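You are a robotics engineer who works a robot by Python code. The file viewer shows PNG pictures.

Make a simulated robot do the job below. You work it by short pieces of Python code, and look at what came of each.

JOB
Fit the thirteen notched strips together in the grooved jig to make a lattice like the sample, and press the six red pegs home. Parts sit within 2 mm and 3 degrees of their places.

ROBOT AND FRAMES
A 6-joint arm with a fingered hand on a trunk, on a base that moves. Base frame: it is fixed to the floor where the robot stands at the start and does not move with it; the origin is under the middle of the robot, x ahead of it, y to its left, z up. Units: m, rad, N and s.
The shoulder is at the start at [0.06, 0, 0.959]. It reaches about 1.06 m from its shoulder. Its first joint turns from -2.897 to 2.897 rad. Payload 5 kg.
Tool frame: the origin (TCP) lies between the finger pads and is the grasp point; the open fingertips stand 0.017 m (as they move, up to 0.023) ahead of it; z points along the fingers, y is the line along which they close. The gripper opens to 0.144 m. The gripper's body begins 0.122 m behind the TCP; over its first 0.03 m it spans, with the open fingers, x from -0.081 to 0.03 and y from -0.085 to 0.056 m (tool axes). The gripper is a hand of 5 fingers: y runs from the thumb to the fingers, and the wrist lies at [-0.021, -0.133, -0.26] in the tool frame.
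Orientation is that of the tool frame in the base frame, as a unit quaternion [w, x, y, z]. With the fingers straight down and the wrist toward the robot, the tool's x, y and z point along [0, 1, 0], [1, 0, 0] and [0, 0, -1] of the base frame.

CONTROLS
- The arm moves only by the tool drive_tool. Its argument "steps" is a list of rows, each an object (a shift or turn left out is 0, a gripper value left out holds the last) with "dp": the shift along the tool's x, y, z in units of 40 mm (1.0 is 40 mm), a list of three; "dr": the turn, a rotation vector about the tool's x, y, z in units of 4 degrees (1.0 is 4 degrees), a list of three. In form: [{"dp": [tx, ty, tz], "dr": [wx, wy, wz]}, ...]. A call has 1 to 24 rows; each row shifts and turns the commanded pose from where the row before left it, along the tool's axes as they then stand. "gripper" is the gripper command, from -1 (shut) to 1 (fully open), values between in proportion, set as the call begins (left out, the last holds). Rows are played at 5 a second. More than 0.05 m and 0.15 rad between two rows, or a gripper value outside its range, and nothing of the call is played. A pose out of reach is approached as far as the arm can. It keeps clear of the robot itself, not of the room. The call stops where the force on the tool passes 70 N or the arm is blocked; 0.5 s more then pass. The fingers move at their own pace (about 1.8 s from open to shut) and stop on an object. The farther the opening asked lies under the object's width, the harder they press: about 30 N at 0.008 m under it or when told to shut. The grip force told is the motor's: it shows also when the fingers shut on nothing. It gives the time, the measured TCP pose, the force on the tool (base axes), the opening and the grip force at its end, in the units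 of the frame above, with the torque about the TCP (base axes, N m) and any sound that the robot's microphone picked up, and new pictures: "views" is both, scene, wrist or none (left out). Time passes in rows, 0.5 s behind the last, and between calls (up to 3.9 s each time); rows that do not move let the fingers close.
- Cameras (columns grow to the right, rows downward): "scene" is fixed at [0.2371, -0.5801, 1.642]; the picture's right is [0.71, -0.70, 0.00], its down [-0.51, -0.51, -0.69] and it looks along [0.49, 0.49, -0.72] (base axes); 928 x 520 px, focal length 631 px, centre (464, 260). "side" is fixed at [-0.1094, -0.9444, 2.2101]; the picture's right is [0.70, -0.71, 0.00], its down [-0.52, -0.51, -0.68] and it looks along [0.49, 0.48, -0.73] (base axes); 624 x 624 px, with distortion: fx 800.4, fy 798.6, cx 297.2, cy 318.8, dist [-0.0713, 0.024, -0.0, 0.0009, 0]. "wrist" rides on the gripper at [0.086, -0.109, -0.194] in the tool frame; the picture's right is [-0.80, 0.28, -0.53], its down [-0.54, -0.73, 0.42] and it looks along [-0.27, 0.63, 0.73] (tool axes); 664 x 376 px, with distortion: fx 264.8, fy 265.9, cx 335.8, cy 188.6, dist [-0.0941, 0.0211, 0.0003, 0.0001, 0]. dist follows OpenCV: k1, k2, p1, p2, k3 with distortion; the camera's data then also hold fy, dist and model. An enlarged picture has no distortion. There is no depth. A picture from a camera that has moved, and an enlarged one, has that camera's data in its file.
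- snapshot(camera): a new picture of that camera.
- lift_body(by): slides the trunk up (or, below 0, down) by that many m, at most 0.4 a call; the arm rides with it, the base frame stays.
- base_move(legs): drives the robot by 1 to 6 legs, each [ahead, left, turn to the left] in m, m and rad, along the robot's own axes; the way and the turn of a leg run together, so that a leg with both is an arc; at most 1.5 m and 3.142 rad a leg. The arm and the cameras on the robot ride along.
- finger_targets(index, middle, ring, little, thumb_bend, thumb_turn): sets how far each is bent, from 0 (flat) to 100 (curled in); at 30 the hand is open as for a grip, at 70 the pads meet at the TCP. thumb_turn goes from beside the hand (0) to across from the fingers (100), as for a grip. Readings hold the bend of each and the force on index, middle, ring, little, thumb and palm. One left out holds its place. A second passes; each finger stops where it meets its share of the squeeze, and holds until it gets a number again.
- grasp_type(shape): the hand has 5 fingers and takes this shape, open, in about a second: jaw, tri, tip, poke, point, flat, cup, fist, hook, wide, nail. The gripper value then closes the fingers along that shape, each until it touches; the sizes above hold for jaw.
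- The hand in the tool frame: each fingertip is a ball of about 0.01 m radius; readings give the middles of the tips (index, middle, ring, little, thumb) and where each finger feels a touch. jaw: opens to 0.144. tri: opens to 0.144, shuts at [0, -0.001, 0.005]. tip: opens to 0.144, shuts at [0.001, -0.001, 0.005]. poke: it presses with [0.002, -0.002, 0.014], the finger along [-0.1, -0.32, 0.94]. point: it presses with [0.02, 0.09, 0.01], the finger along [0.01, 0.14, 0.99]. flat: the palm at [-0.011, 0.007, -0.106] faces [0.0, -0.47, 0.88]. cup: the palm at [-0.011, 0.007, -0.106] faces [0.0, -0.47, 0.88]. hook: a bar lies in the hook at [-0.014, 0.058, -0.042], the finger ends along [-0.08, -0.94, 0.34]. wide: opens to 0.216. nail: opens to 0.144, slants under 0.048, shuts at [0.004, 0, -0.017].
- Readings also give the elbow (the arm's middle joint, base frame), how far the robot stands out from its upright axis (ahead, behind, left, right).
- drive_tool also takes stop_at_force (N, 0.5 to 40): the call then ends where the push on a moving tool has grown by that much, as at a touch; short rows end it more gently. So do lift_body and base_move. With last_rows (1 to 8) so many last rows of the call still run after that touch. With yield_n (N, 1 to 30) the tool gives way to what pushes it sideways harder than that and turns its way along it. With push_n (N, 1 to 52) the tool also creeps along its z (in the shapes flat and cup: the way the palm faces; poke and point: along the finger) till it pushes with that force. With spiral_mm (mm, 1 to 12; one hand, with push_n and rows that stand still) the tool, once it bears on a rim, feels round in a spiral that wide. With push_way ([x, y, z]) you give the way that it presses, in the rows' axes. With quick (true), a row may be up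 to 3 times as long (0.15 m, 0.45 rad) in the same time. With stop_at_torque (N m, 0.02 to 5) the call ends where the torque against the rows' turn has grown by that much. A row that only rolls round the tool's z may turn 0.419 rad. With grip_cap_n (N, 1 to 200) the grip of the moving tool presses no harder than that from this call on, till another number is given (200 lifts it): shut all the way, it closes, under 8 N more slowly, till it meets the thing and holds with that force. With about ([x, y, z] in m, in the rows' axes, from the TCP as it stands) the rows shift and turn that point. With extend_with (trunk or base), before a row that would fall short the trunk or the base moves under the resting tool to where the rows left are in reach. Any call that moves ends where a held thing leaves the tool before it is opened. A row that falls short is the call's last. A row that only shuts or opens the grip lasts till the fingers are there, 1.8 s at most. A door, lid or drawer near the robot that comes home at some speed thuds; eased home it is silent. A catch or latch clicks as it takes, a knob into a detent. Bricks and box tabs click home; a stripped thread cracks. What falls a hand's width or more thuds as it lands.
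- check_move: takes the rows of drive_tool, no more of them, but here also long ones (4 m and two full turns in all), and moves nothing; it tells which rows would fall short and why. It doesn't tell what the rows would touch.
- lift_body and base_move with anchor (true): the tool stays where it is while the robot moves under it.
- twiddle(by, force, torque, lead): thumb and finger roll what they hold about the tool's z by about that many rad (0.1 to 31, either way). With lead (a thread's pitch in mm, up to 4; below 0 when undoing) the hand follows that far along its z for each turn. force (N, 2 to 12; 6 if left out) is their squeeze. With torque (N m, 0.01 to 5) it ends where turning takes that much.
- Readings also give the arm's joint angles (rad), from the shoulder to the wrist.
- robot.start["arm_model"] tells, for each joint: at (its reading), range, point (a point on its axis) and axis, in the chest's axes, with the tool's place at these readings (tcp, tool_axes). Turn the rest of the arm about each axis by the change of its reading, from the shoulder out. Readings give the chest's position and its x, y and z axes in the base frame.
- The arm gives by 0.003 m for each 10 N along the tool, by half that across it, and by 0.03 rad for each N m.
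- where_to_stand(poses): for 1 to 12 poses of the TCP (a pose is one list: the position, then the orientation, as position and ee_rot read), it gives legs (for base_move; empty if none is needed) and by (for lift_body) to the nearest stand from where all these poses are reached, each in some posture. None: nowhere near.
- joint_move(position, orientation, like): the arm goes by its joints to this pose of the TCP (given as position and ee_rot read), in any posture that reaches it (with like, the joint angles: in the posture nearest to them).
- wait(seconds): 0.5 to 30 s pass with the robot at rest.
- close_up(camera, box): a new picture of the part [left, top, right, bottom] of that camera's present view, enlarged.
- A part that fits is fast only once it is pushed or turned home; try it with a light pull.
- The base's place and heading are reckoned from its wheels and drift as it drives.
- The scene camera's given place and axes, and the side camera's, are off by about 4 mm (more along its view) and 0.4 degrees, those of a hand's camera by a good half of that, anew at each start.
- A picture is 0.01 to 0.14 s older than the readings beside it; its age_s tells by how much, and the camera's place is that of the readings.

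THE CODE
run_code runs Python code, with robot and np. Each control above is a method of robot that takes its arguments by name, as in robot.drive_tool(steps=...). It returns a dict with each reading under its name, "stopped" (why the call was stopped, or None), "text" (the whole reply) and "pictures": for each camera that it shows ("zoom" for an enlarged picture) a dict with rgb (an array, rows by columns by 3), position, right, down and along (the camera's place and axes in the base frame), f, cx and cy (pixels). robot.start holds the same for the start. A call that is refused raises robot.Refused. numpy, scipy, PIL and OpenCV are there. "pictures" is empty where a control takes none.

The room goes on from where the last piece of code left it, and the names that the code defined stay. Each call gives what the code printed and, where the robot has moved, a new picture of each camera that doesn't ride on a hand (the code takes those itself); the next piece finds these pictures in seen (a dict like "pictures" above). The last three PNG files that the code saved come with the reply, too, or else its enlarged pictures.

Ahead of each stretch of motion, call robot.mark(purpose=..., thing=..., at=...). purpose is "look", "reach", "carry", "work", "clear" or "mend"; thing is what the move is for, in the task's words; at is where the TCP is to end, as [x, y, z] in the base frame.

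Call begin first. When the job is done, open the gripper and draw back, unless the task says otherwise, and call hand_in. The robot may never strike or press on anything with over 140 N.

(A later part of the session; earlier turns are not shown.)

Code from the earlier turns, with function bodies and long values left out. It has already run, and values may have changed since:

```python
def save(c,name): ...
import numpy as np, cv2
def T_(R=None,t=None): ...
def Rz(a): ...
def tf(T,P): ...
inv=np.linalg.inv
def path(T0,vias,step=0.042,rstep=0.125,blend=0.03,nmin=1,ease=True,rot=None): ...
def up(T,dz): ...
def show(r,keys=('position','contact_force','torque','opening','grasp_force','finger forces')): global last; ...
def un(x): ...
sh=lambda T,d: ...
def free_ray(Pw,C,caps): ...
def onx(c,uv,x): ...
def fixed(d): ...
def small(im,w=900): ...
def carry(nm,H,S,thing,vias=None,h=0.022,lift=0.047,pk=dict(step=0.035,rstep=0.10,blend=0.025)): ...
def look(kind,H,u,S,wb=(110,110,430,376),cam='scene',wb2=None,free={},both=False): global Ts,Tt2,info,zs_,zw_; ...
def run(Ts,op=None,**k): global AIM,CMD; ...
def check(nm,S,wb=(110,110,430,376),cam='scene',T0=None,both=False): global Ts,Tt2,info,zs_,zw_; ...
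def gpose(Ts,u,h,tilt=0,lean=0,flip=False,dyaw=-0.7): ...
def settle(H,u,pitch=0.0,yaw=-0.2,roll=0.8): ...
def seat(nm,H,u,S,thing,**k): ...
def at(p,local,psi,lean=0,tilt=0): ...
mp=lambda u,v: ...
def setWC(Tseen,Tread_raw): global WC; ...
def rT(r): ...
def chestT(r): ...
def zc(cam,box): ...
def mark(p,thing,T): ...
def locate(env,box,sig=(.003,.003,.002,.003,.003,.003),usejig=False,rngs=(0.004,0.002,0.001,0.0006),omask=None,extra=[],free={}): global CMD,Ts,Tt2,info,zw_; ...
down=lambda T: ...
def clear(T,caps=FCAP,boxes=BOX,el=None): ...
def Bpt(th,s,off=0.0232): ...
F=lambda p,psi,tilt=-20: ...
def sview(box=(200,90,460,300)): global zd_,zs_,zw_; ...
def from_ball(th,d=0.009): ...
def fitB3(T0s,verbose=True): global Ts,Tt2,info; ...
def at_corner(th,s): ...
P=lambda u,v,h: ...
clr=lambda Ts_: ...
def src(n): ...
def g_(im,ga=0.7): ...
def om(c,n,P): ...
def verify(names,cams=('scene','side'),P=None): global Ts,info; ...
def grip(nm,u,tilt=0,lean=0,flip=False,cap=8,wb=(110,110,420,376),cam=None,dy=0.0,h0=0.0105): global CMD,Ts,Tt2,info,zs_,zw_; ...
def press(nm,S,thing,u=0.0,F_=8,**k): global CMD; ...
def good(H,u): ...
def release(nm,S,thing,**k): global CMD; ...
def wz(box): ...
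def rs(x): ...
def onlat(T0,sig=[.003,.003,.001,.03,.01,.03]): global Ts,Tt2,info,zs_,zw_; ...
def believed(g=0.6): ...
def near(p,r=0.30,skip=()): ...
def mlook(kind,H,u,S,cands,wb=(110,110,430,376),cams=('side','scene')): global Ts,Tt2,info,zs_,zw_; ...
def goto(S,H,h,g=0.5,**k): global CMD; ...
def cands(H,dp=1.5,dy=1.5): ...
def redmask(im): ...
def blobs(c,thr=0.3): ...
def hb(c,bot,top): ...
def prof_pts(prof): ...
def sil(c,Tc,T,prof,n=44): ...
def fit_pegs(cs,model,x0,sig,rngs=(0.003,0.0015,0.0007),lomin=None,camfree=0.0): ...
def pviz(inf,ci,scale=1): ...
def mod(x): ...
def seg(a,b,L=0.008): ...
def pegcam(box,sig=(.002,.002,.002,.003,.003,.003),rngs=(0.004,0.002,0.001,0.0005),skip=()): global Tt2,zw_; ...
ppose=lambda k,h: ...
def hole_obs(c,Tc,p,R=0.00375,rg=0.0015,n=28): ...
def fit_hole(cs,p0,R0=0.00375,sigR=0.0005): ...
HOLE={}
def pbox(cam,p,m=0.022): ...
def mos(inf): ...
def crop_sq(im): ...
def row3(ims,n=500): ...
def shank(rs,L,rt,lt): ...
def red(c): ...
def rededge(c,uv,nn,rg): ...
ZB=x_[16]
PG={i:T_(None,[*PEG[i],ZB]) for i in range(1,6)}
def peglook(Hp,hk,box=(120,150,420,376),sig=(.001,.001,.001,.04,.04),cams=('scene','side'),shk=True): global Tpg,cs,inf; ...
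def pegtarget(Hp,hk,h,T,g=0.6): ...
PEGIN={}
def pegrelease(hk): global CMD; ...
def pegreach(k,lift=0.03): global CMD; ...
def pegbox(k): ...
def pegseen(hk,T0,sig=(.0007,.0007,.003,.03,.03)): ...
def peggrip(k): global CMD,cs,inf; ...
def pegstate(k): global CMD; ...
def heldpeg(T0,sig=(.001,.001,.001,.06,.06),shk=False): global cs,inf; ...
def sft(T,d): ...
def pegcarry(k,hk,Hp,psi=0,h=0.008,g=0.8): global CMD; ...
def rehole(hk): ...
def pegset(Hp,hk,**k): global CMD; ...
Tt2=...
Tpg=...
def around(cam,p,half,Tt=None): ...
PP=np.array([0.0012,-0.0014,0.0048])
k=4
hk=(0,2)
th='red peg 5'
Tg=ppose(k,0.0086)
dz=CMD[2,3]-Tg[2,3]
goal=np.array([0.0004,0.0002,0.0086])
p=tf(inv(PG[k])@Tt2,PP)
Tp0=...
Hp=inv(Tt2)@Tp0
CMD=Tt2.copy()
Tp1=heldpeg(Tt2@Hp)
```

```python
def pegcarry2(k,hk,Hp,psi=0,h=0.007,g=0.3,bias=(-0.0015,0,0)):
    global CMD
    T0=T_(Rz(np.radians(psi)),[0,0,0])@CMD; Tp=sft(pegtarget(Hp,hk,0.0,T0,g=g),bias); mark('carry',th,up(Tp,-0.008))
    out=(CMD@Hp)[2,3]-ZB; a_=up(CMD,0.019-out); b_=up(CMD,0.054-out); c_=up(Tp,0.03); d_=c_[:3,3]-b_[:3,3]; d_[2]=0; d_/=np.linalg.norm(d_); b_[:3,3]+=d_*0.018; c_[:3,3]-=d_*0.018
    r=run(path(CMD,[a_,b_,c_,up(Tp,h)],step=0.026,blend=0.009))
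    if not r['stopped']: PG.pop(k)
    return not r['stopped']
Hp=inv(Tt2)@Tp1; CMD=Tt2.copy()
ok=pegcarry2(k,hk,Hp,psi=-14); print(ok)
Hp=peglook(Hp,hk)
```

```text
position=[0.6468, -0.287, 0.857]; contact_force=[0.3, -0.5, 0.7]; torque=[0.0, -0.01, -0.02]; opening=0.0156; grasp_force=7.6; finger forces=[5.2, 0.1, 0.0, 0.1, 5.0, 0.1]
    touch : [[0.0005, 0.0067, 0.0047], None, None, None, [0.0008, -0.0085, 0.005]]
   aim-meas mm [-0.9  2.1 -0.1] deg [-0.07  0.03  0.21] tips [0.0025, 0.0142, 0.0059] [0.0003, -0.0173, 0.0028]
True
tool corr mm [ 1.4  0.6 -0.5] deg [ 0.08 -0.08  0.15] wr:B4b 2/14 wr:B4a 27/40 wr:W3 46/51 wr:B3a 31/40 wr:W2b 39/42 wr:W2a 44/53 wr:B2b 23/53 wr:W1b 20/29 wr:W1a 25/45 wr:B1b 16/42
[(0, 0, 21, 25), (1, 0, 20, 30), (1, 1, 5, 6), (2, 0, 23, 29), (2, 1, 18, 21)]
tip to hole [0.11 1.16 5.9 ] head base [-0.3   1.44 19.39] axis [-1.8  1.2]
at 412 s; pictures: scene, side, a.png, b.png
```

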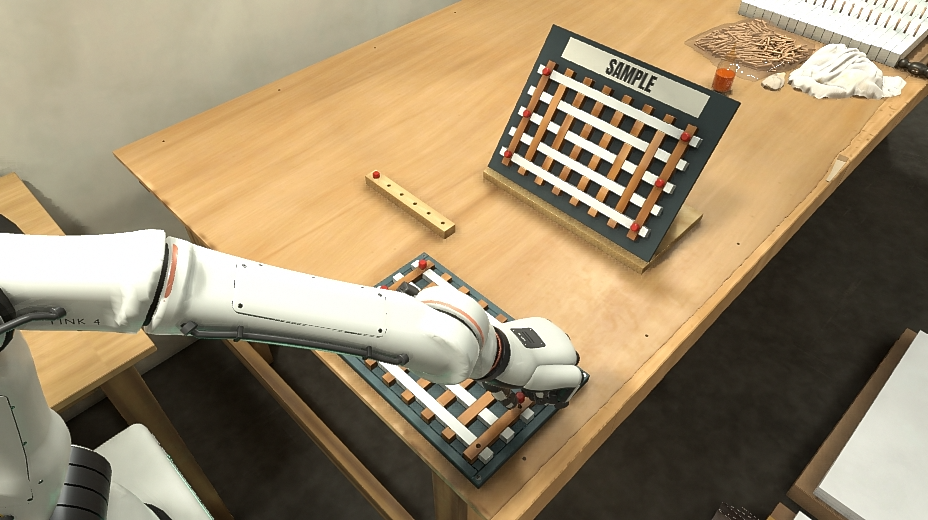

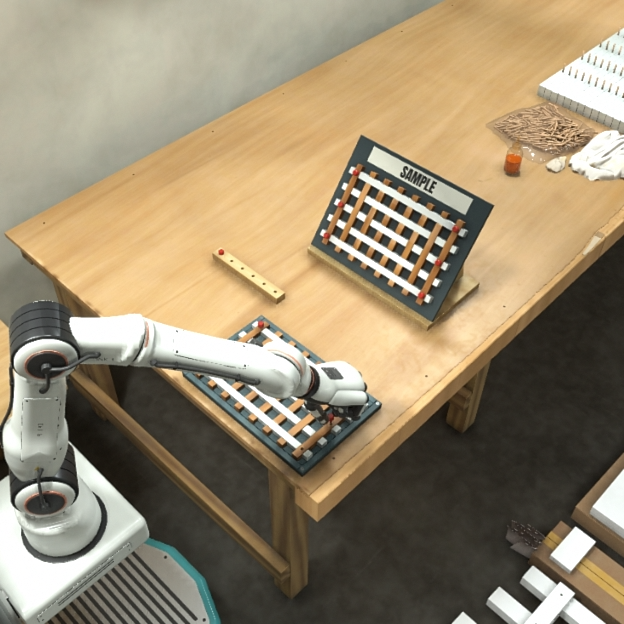

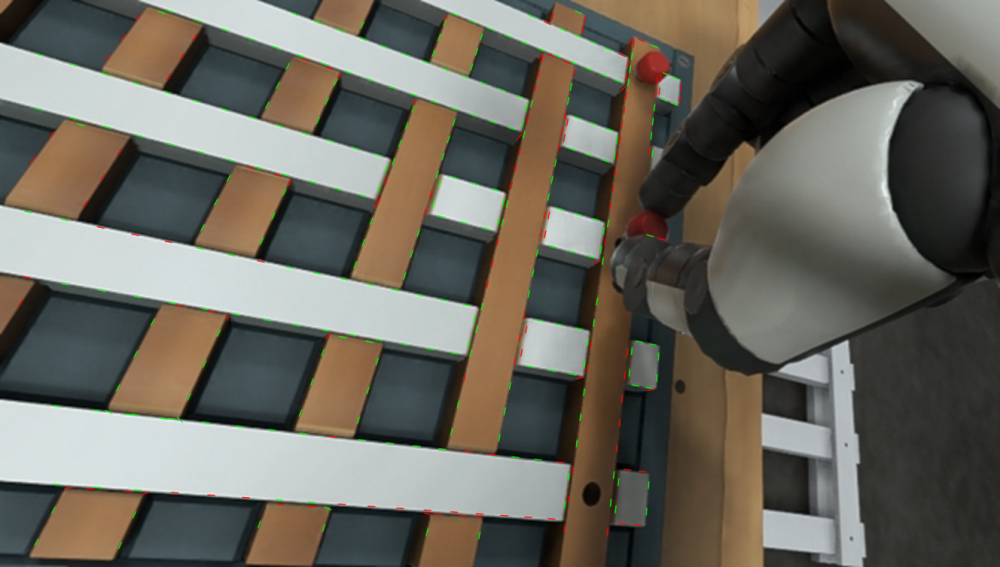

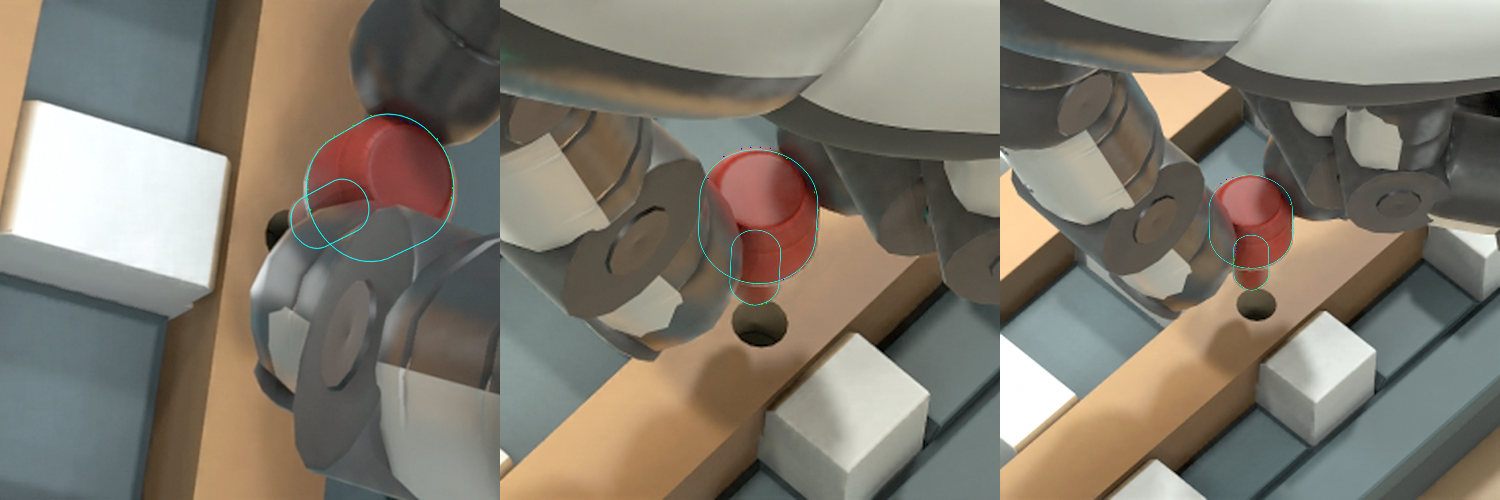

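```python
Hp,ok=pegset(Hp,hk); print(ok)
print(np.round(tf(inv(Tpg)@Tt2,np.array(last['fingertips'])[[0,4]])*1e3,1))
```

```text
hole moved [ 0.15 -0.27  0.  ] (52, 56)
   seen-aim mm [ 1.4 -0.   0.8] deg [ 0.25 -0.06 -0.08]
position=[0.6484, -0.2901, 0.8534]; contact_force=[0.4, 0.0, -0.4]; torque=[0.01, 0.02, 0.02]; opening=0.0144; grasp_force=8.4; finger forces=[5.9, 0.1, 0.0, 0.0, 5.7, 0.0]
    touch : [[-0.0001, 0.0063, 0.0052], None, None, None, [0.0018, -0.0077, 0.0064]]
   aim-meas mm [1.6 0.6 1. ] deg [ 0.43 -0.   -0.01] tips [0.0011, 0.0143, 0.0052] [0.0027, -0.0165, 0.0044]
tool corr mm [ 2.   0.8 -0.2] deg [ 0.03 -0.08  0.17] wr:B4b 1/12 wr:B4a 26/39 wr:W3 48/52 wr:B3a 32/43 wr:W2b 38/41 wr:W2a 40/53 wr:B2b 24/52 wr:W1b 20/29 wr:W1a 25/45 wr:B1b 21/43
[(0, 0, 20, 24), (1, 0, 22, 28), (1, 1, 9, 11), (2, 0, 20, 26), (2, 1, 13, 16)]
tip to hole [ 1.55 -0.53  2.26] head base [ 1.03 -0.17 15.75] axis [-2.2  1.5]
   seen-aim mm [-0.5  0.7 -0.6] deg [-0.34 -0.09  0.04]
STOP: stopped in row 5: the force on the tool changed by as much as was asked; the commanded pos; position=[0.6467, -0.2895, 0.8471]; contact_force=[-0.1, -0.4, 0.1]; torque=[0.02, 0.02, 0.01]; opening=0.0158; grasp_force=7.9; finger forces=[5.5, 0.0, 0.0, 0.1, 5.3, 0.0]
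    touch : [[-0.0002, 0.0065, 0.0058], None, None, None, [0.0011, -0.0095, 0.0061]]
   aim-meas mm [1.  1.4 4.7] deg [ 0.05 -0.15  0.02] tips [0.0011, 0.0143, 0.0052] [0.0009, -0.0172, 0.0028]
tool corr mm [ 1.2 -0.3  1.2] deg [-0.15 -0.16  0.19] wr:B4b 2/12 wr:B4a 26/39 wr:W3 46/52 wr:B3a 29/38 wr:W2b 30/37 wr:W2a 45/49 wr:B2b 21/50 wr:W1b 14/26 wr:W1a 19/45 wr:B1b 19/40
[(0, 0, 22, 27), (1, 0, 22, 28), (2, 0, 19, 24)]
tip to hole [ 0.28 -0.01 -4.85] head base [-0.33  0.57  8.62] axis [-2.6  2.4]
position=[0.6476, -0.289, 0.8415]; contact_force=[-1.1, 0.8, 5.7]; torque=[0.02, 0.02, 0.01]; opening=0.0159; grasp_force=8.0; finger forces=[6.5, 0.0, 0.0, 0.0, 7.8, 0.0]
    mean force : [-0.28, 0.21, 5.41]
    touch : [[0.0001, 0.0061, 0.0049], None, None, None, [0.0019, -0.0084, 0.0047]]
   aim-meas mm [1.  0.8 0.4] deg [ 0.1  -0.23  0.03] tips [0.0011, 0.0143, 0.0052] [0.0009, -0.0172, 0.0028]
tool corr mm [ 1.1 -0.3  0.6] deg [-0.16 -0.22  0.22] wr:B4b 2/10 wr:B4a 24/37 wr:W3 38/51 wr:B3a 31/39 wr:W2b 24/34 wr:W2a 44/48 wr:B2b 22/50 wr:W1b 13/26 wr:W1a 20/45 wr:B1b 15/38
[(0, 0, 23, 27), (1, 0, 19, 26), (2, 0, 21, 29)]
tip to hole [ 1.23 -0.42 -8.12] head base [0.51 0.24 5.34] axis [-3.   2.8]
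True
[[ 15.5  -0.5   8.3]
 [-15.8  -0.8  12.3]]
at 416 s; pictures: scene, side, a.png, b.png
```

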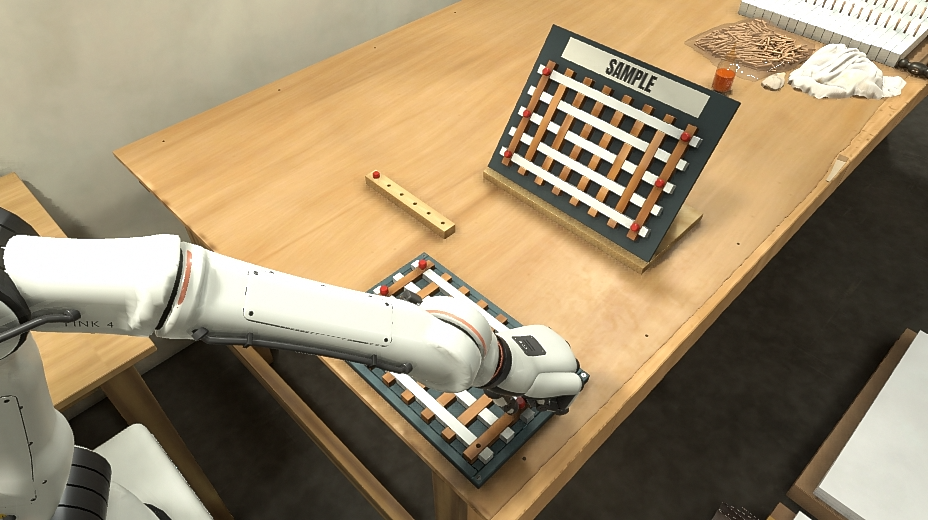

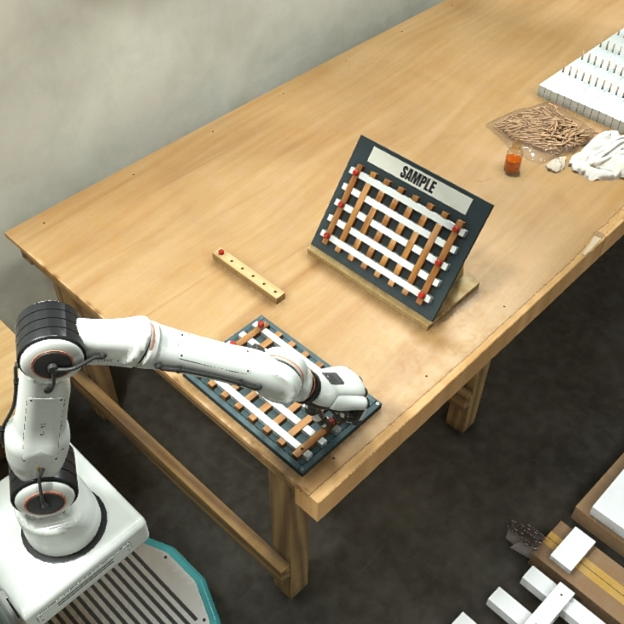

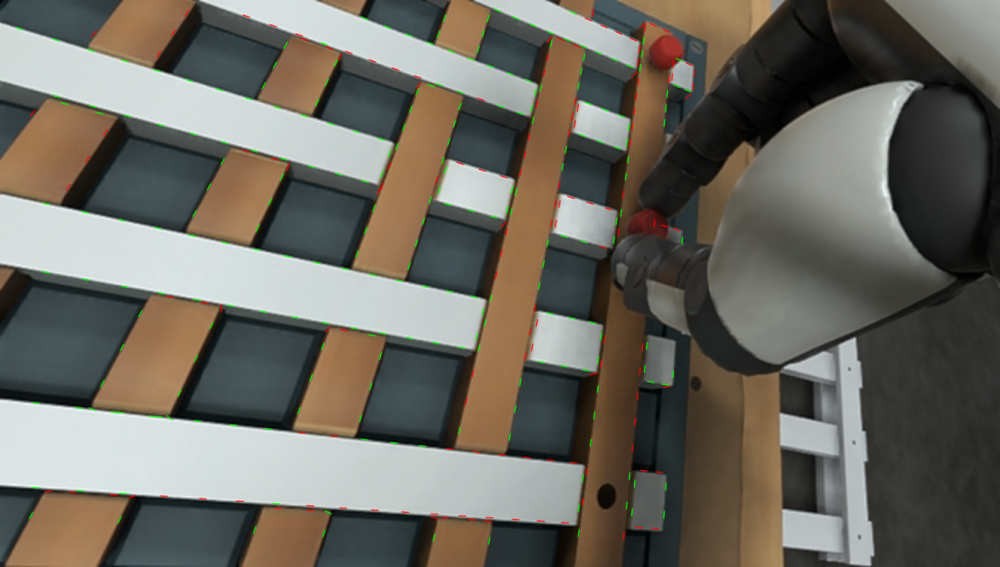

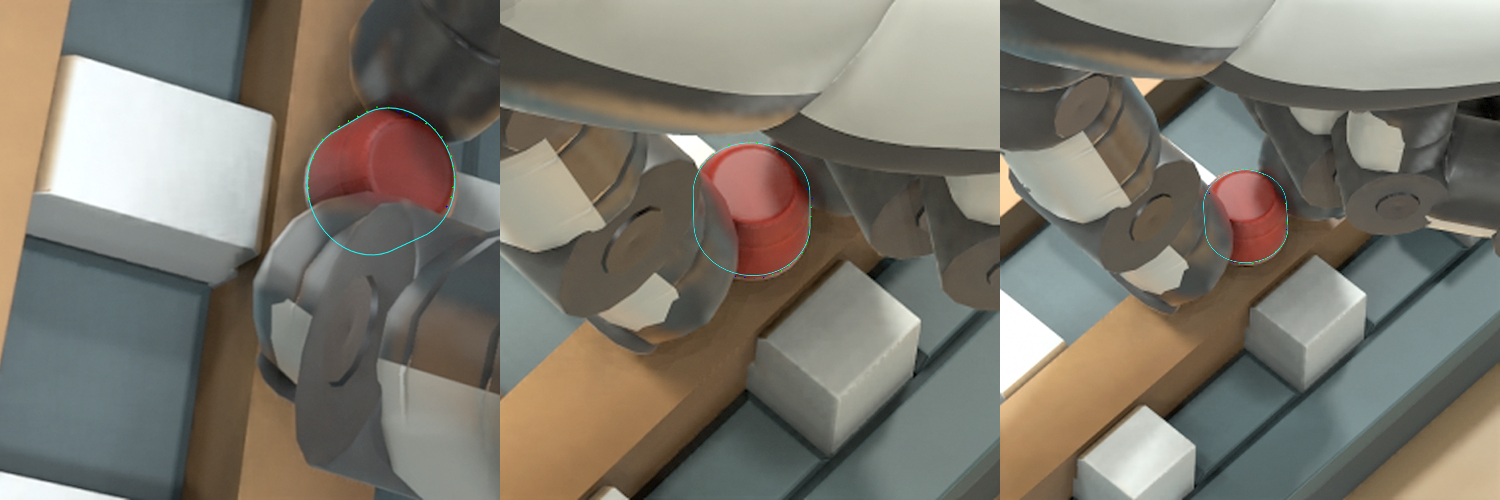

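```python
pegrelease(hk)
PEGIN[hk],_,_=pegseen(hk,Tpg)
k=5; hk=(0,0); th='red peg 6'
CMD=rT(last)
p=pegreach(k,lift=0.034)
```

```text
position=[0.6481, -0.2882, 0.8404]; contact_force=[0.7, 1.0, 0.4]; torque=[-0.02, -0.03, 0.08]; opening=0.0228; grasp_force=0.0; finger forces=[0.2, 0.1, 0.0, 0.1, 0.0, 0.0]
    mean force : [0.12, 0.0, 0.56]
   aim-meas mm [ 0.   1.3 -3.5] deg [-0.2  -0.3   0.02] tips [0.0008, 0.0188, 0.0046] [-0.0002, -0.0204, 0.0035]
(0, 2) head base [-0.07 -0.02  6.07] axis [-3.1  2.4] [(25, 31), (29, 38)]
position=[0.8464, 0.2859, 0.8538]; contact_force=[0.0, -1.1, 0.1]; torque=[0.02, 0.01, -0.02]; opening=0.0218; grasp_force=0.0; finger forces=[0.1, 0.1, 0.0, 0.0, 0.0, 0.0]
   aim-meas mm [0.5 1.3 3.8] deg [-0.11 -0.4  -0.12] tips [0.0014, 0.0218, 0.0054] [-0.0002, -0.023, 0.0046]
tool corr mm [2.1 1.1 0.1] deg [ 0.02  0.   -0.02] [(5, 17, 23), ('blk', 14, 14)]
   seen-aim mm [ 0.3  0.2 -2.9] deg [0.32 0.36 0.16]
pinch in peg frame [ 0.1  0.4 31.9]
at 423 s; pictures: scene, side, a.png
```

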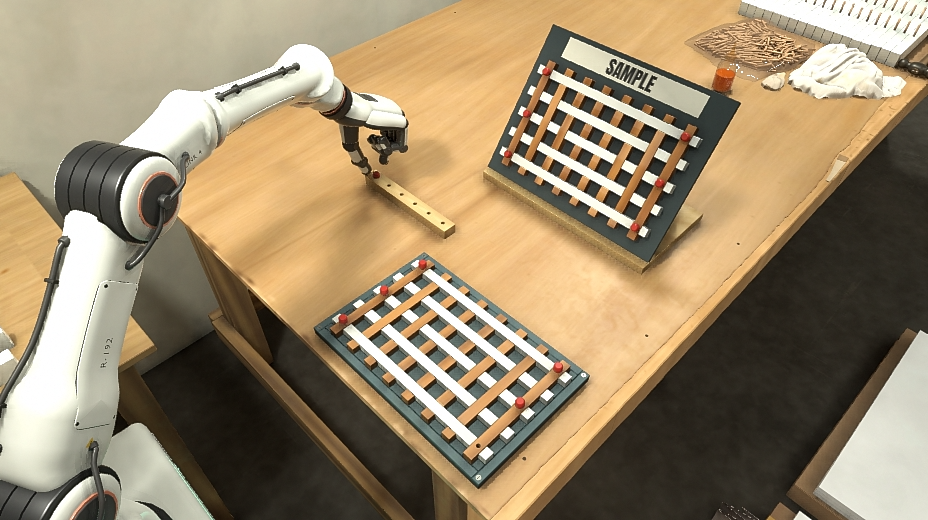

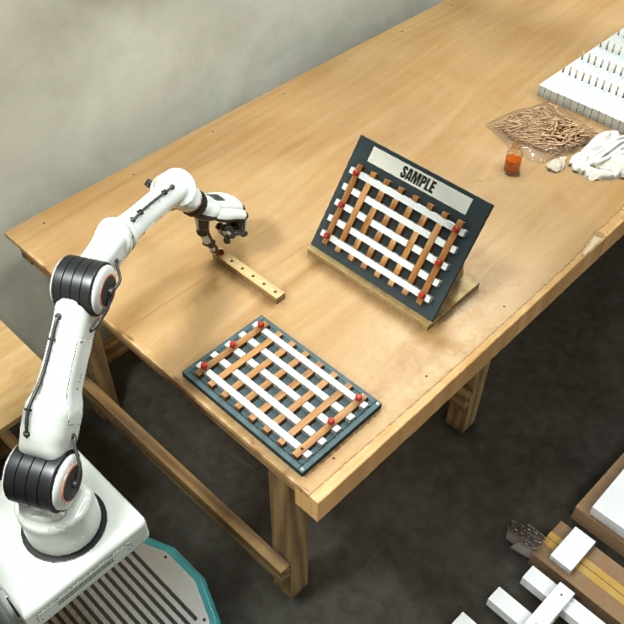

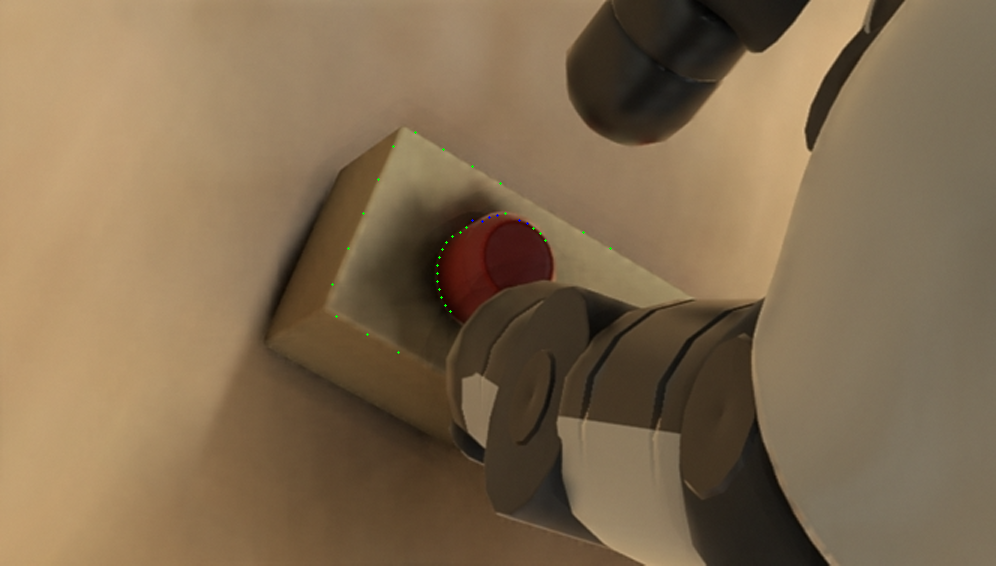

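```python
Tg=ppose(k,0.0088); dz=CMD[2,3]-Tg[2,3]
r=run([up(Tg,dz*f) for f in (0.8,0.52,0.25,0.06,0)],stop_at_force=3)
pegcam(pegbox(k)); CMD=Tt2.copy(); p=tf(inv(PG[k])@Tt2,PP); print('pinch in peg frame',np.round(p*1e3,1))
print(np.round(tf(inv(PG[k])@Tt2,np.array(last['fingertips'])[[0,4]])*1e3,1), [np.round(tf(inv(PG[k])@Tt2,t_)*1e3,1).tolist() for t_ in last.get('touch',[]) if t_])
save(row3([zc('scene',pbox('scene',PG[k][:3,3]+[0,0,0.006],0.025))['rgb'],zc('side',pbox('side',PG[k][:3,3]+[0,0,0.006],0.025))['rgb']],600),'b.png')
```

```text
position=[0.8474, 0.2863, 0.8291]; contact_force=[-0.6, 0.1, 1.7]; torque=[-0.03, 0.02, 0.04]; opening=0.0218; grasp_force=0.1; finger forces=[0.0, 0.0, 0.0, 0.0, 0.8, 0.1]
    touch : [None, None, None, None, [0.0002, -0.016, 0.0123]]
   aim-meas mm [ 0.1  0.4 -0.7] deg [ 0.13  0.   -0.12] tips [0.0014, 0.0218, 0.0054] [-0.0002, -0.023, 0.0046]
tool corr mm [ 0.3  0.1 -0.5] deg [-0.    0.   -0.02] [(5, 12, 16), ('blk', 8, 11)]
pinch in peg frame [-0.6 -0.6  8.6]
[[ 22.6  -0.5   8.4]
 [-22.2  -2.    8.4]] [[-15.0, -1.6, 0.8]]
at 424 s; pictures: scene, side, a.png, b.png
```

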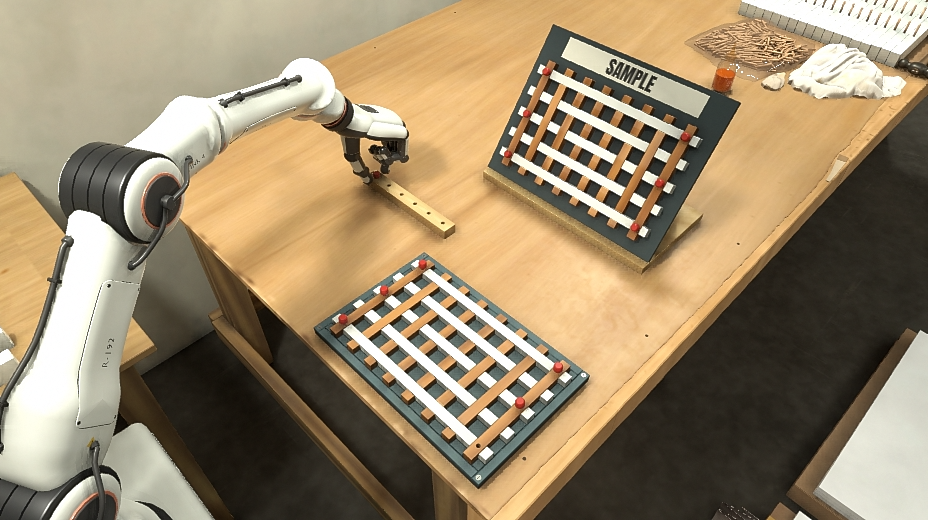

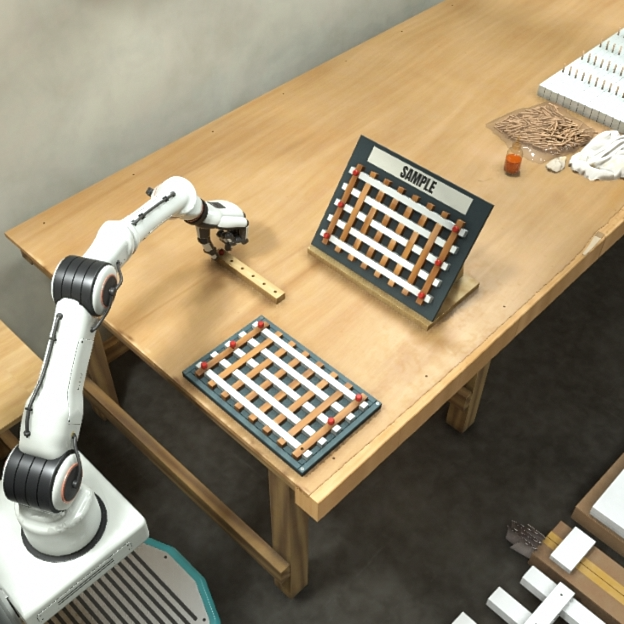

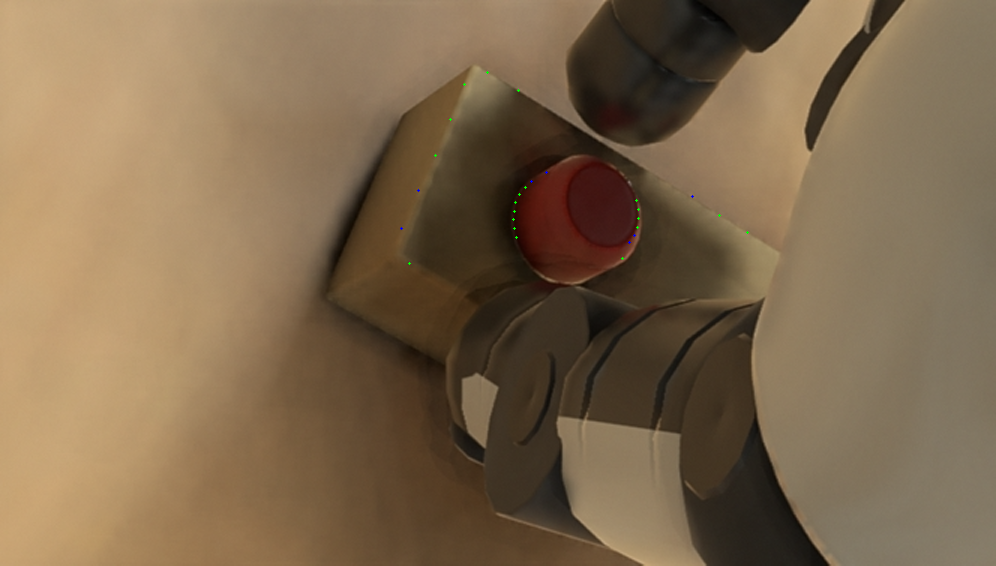

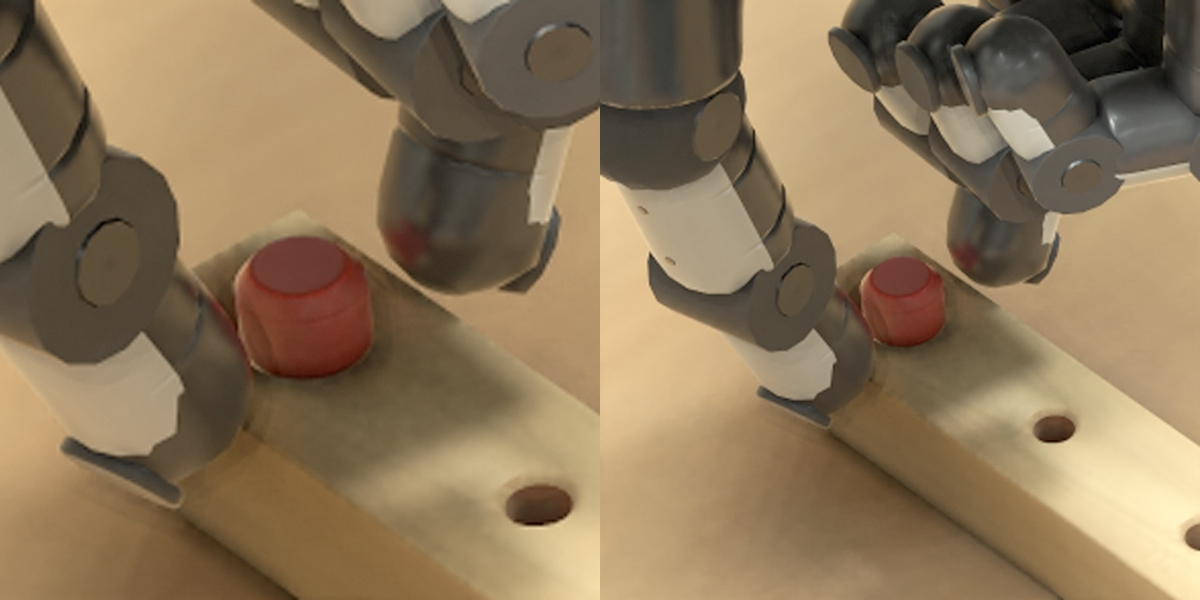

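```python
r=run([sft(CMD,[0.0006,0.0007,0.0001])]*3,op=0.0,grip_cap_n=8)
Tq=CMD.copy()
pegcam(pegbox(k),skip=(k,),sig=(.001,.001,.001,.002,.002,.002)); CMD=Tt2.copy()
print(np.round(tf(inv(PG[k])@Tt2,np.array(last['fingertips'])[[0,4]])*1e3,1))
Tp0=heldpeg(PG[k])
```

```text
position=[0.8458, 0.2872, 0.8325]; contact_force=[-0.4, -0.8, 4.3]; torque=[-0.01, 0.03, 0.0]; opening=0.0145; grasp_force=8.4; finger forces=[8.4, 0.1, 0.0, 0.0, 7.4, 0.1]
    mean force : [-0.63, -0.47, 4.31]
    touch : [[0.0008, 0.0079, 0.0079], None, None, None, [0.0002, -0.0108, 0.0084]]
   aim-meas mm [-0.7  1.9  2.9] deg [ 0.25  0.15 -0.01] tips [0.0034, 0.0136, 0.0055] [0.0003, -0.0181, 0.0041]
tool corr mm [ 0.4  0.5 -0.3] deg [-0.01  0.   -0.  ] [('blk', 10, 12)]
[[ 15.7   2.5   9.7]
 [-16.   -0.6  10.5]]
peg [-0.06  0.37  0.89] axis [-0.3  1. ] [(0, 14, 19), (1, 25, 27), (2, 25, 27)]
balls in peg [[15.8, 1.9, 8.8], [-15.9, -1.2, 9.6]] touch [[10.1, -0.6, 6.2], [-8.6, -1.2, 5.4]]
at 425 s; pictures: scene, side, a.png, b.png
```

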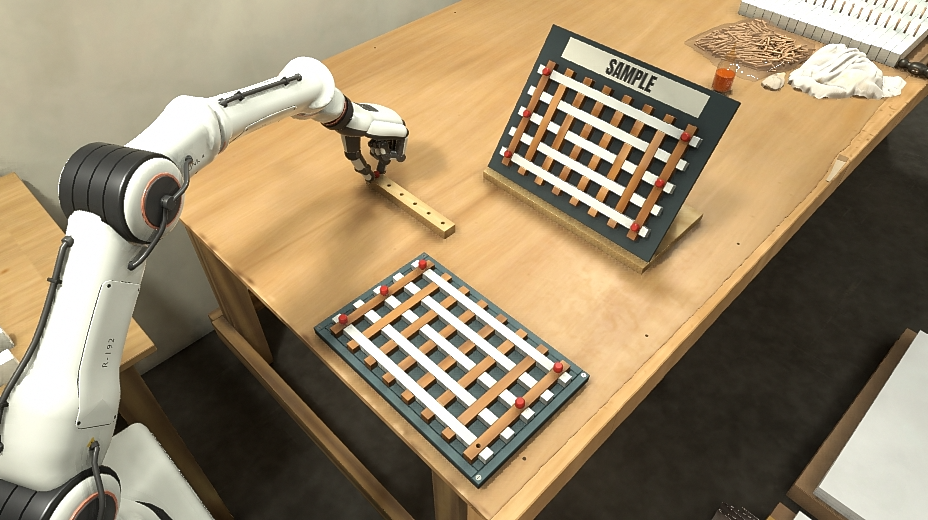

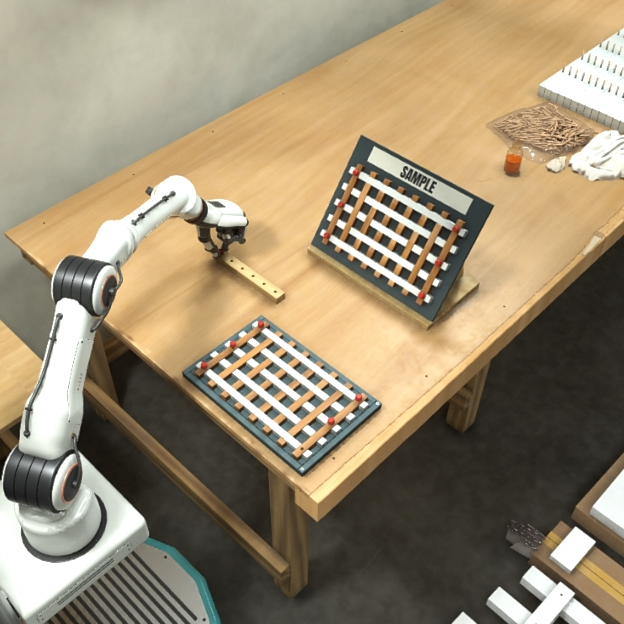

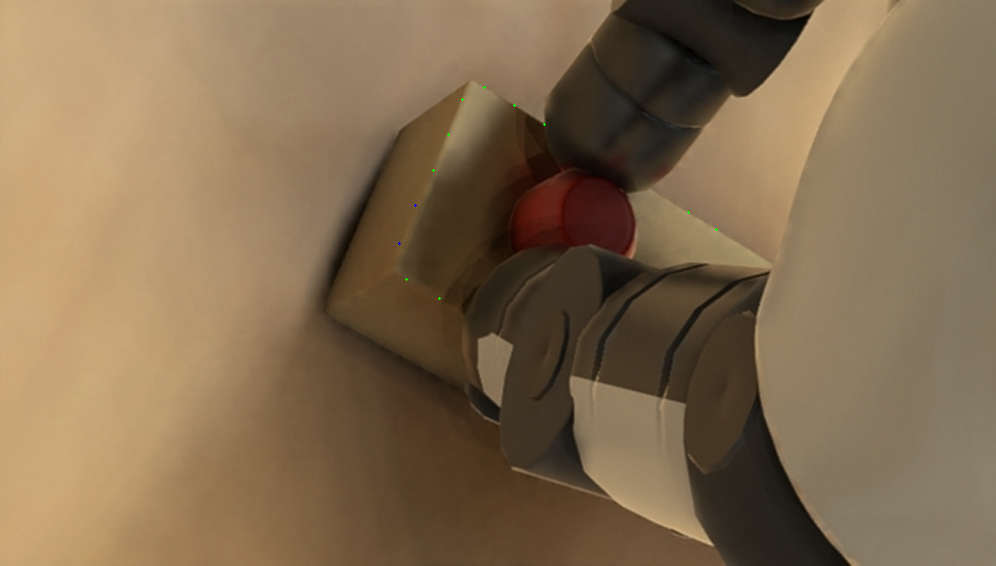

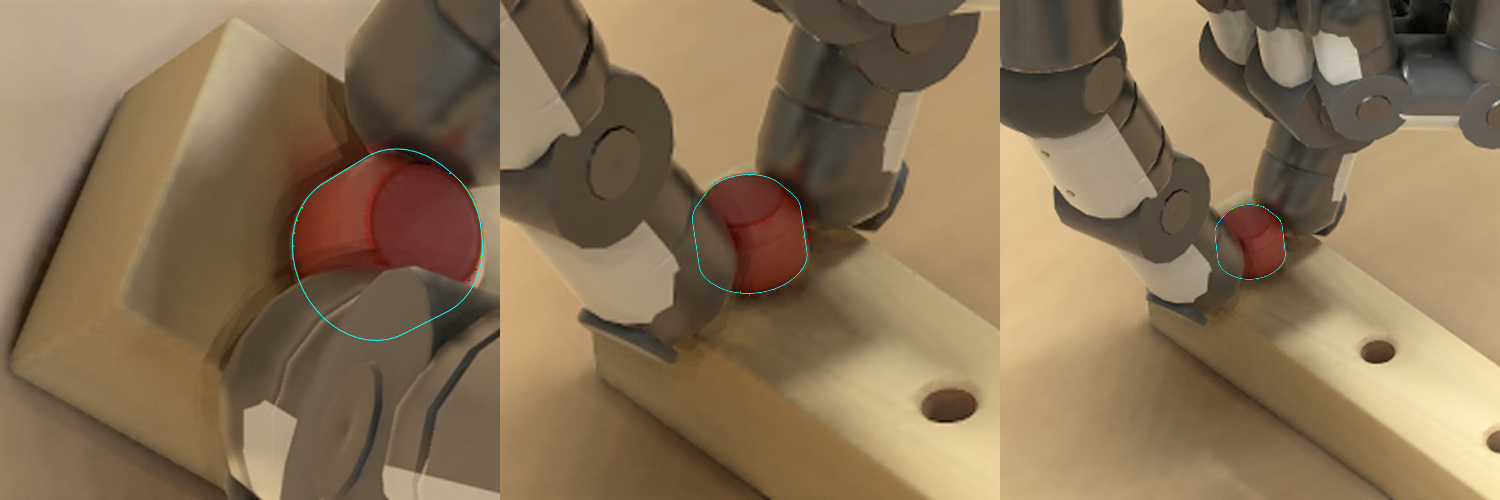

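```python
Hp=inv(Tt2)@Tp0; CMD=Tt2.copy(); mark('carry',th,HOLE[hk]+[0,0,0.02])
r=run([up(CMD,d_) for d_ in (0.0015,0.0035,0.006,0.008,0.009)])
pegcam(pegbox(k),skip=(k,),sig=(.001,.001,.001,.002,.002,.002)); CMD=Tt2.copy(); Tp1=heldpeg(Tt2@Hp); print('out of block',np.round((Tp1[:3,3]-PG[k][:3,3])*1e3,1))
```

```text
position=[0.847, 0.2855, 0.8385]; contact_force=[-0.4, -0.1, 0.2]; torque=[0.04, 0.01, -0.03]; opening=0.0138; grasp_force=8.2; finger forces=[5.5, 0.0, 0.1, 0.1, 6.0, 0.0]
    touch : [[0.0018, 0.0062, 0.0051], None, None, None, [0.0009, -0.0087, 0.0056]]
   aim-meas mm [ 1.2  1.5 -1.6] deg [-0.    0.05 -0.11] tips [0.0034, 0.0136, 0.0055] [0.0003, -0.0181, 0.0041]
tool corr mm [ 0.5  1.1 -0.4] deg [-0.    0.01  0.  ] [('blk', 14, 14)]
peg [ 0.25 -0.24 -0.72] axis [1.7 1.3] [(0, 20, 23), (1, 24, 24), (2, 21, 23)]
balls in peg [[15.2, 2.1, 10.0], [-16.5, -1.0, 9.8]] touch [[7.8, 0.5, 10.0], [-7.0, -0.3, 8.8]]
out of block [ 0.3 -0.3  7.2]
at 427 s; pictures: scene, side, a.png, b.png
```

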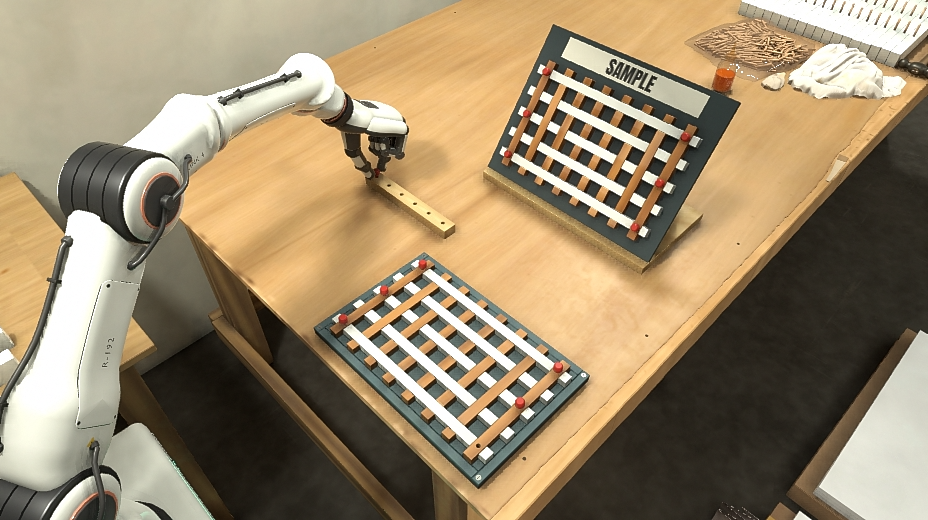

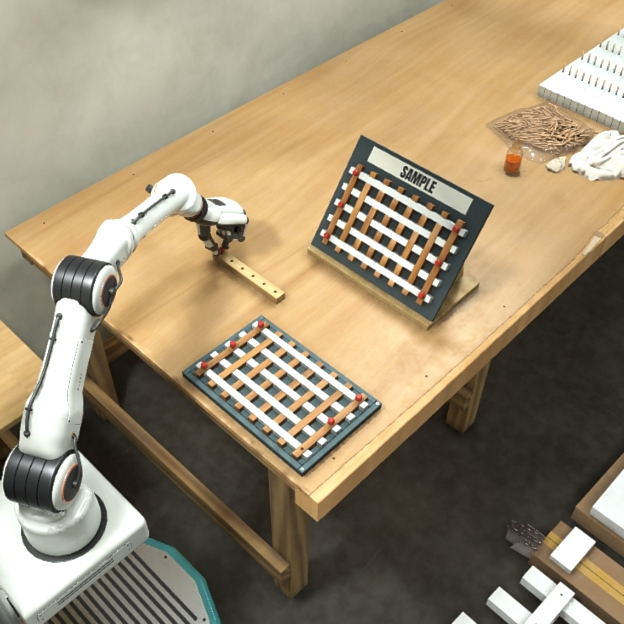

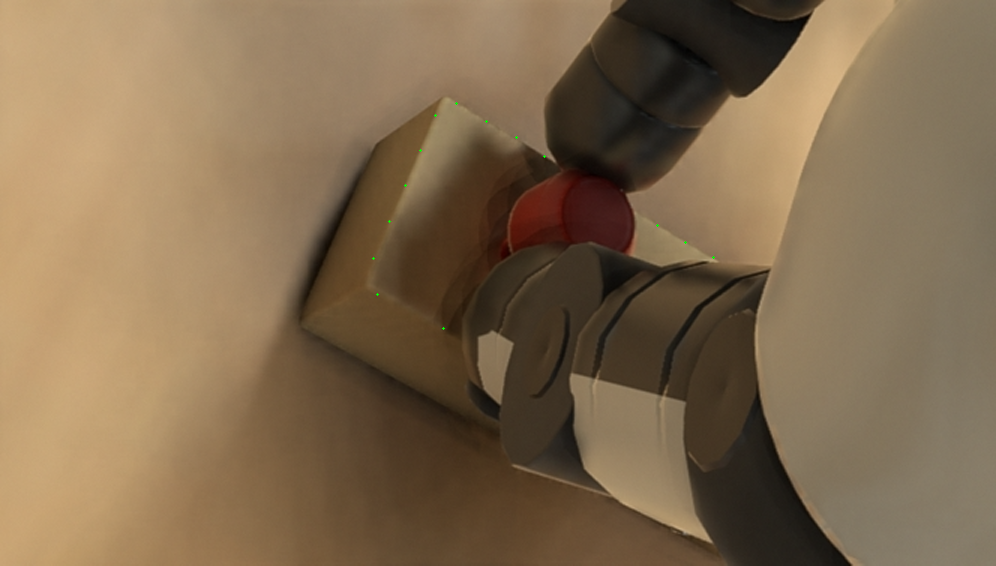

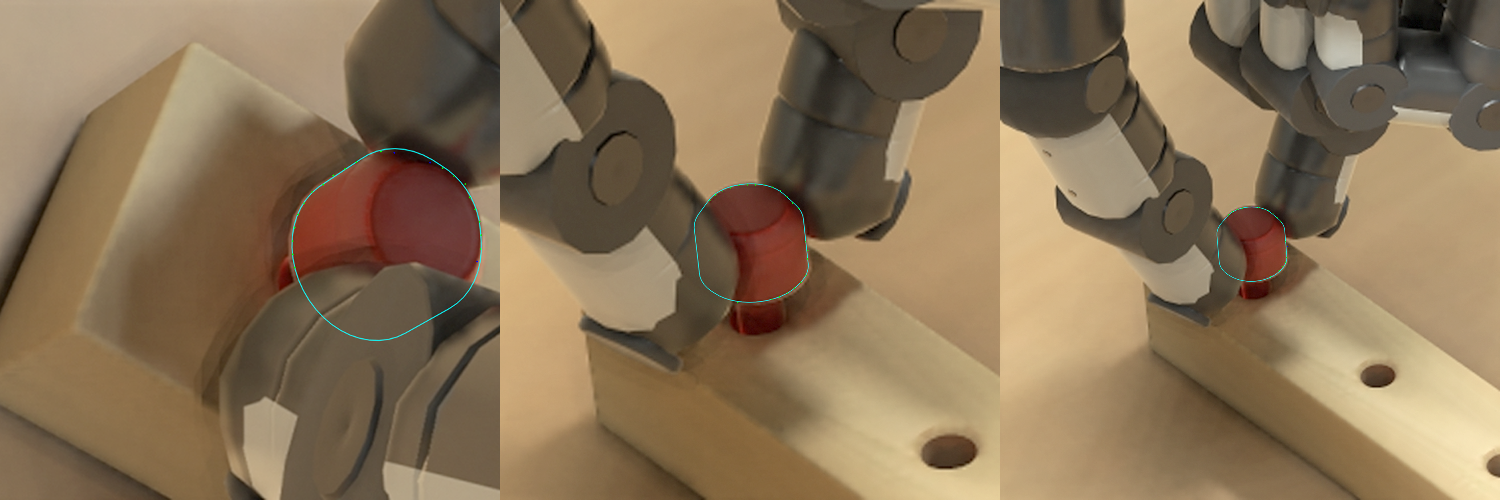

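```python
Hp=inv(Tt2)@Tp1; CMD=Tt2.copy()
ok=pegcarry2(k,hk,Hp,psi=-16,bias=(-0.0012,-0.0005,0)); print(ok)
Hp0=Hp.copy(); Hp=peglook(Hp,hk)
```

```text
position=[0.5607, -0.2906, 0.8585]; contact_force=[1.0, 0.5, -0.6]; torque=[-0.02, -0.01, -0.01]; opening=0.0117; grasp_force=8.0; finger forces=[6.2, 0.0, 0.0, 0.0, 6.3, 0.1]
    touch : [[-0.0001, 0.0054, 0.0062], None, None, None, [0.0006, -0.0092, 0.0065]]
   aim-meas mm [ 1.4 -0.3  1. ] deg [0.18 0.1  0.24] tips [0.0034, 0.0136, 0.0055] [-0.0003, -0.0176, 0.0035]
True
tool corr mm [ 1.4 -0.8  0.2] deg [ 0.28 -0.26  0.24] wr:B4b 4/12 wr:B4a 14/23 wr:W3 16/31 wr:B3a 16/25 wr:W2b 6/12 wr:W2a 43/45 wr:B2b 18/32 wr:W1a 43/47 wr:B1b 17/31
[(0, 0, 21, 25), (1, 0, 0, 6), (1, 1, 7, 13), (2, 0, 15, 22), (2, 1, 3, 7)]
tip to hole [ 2.28 -0.46  7.43] head base [ 1.95 -1.06 20.91] axis [-1.4 -2.5]
at 434 s; pictures: scene, side, a.png, b.png
```

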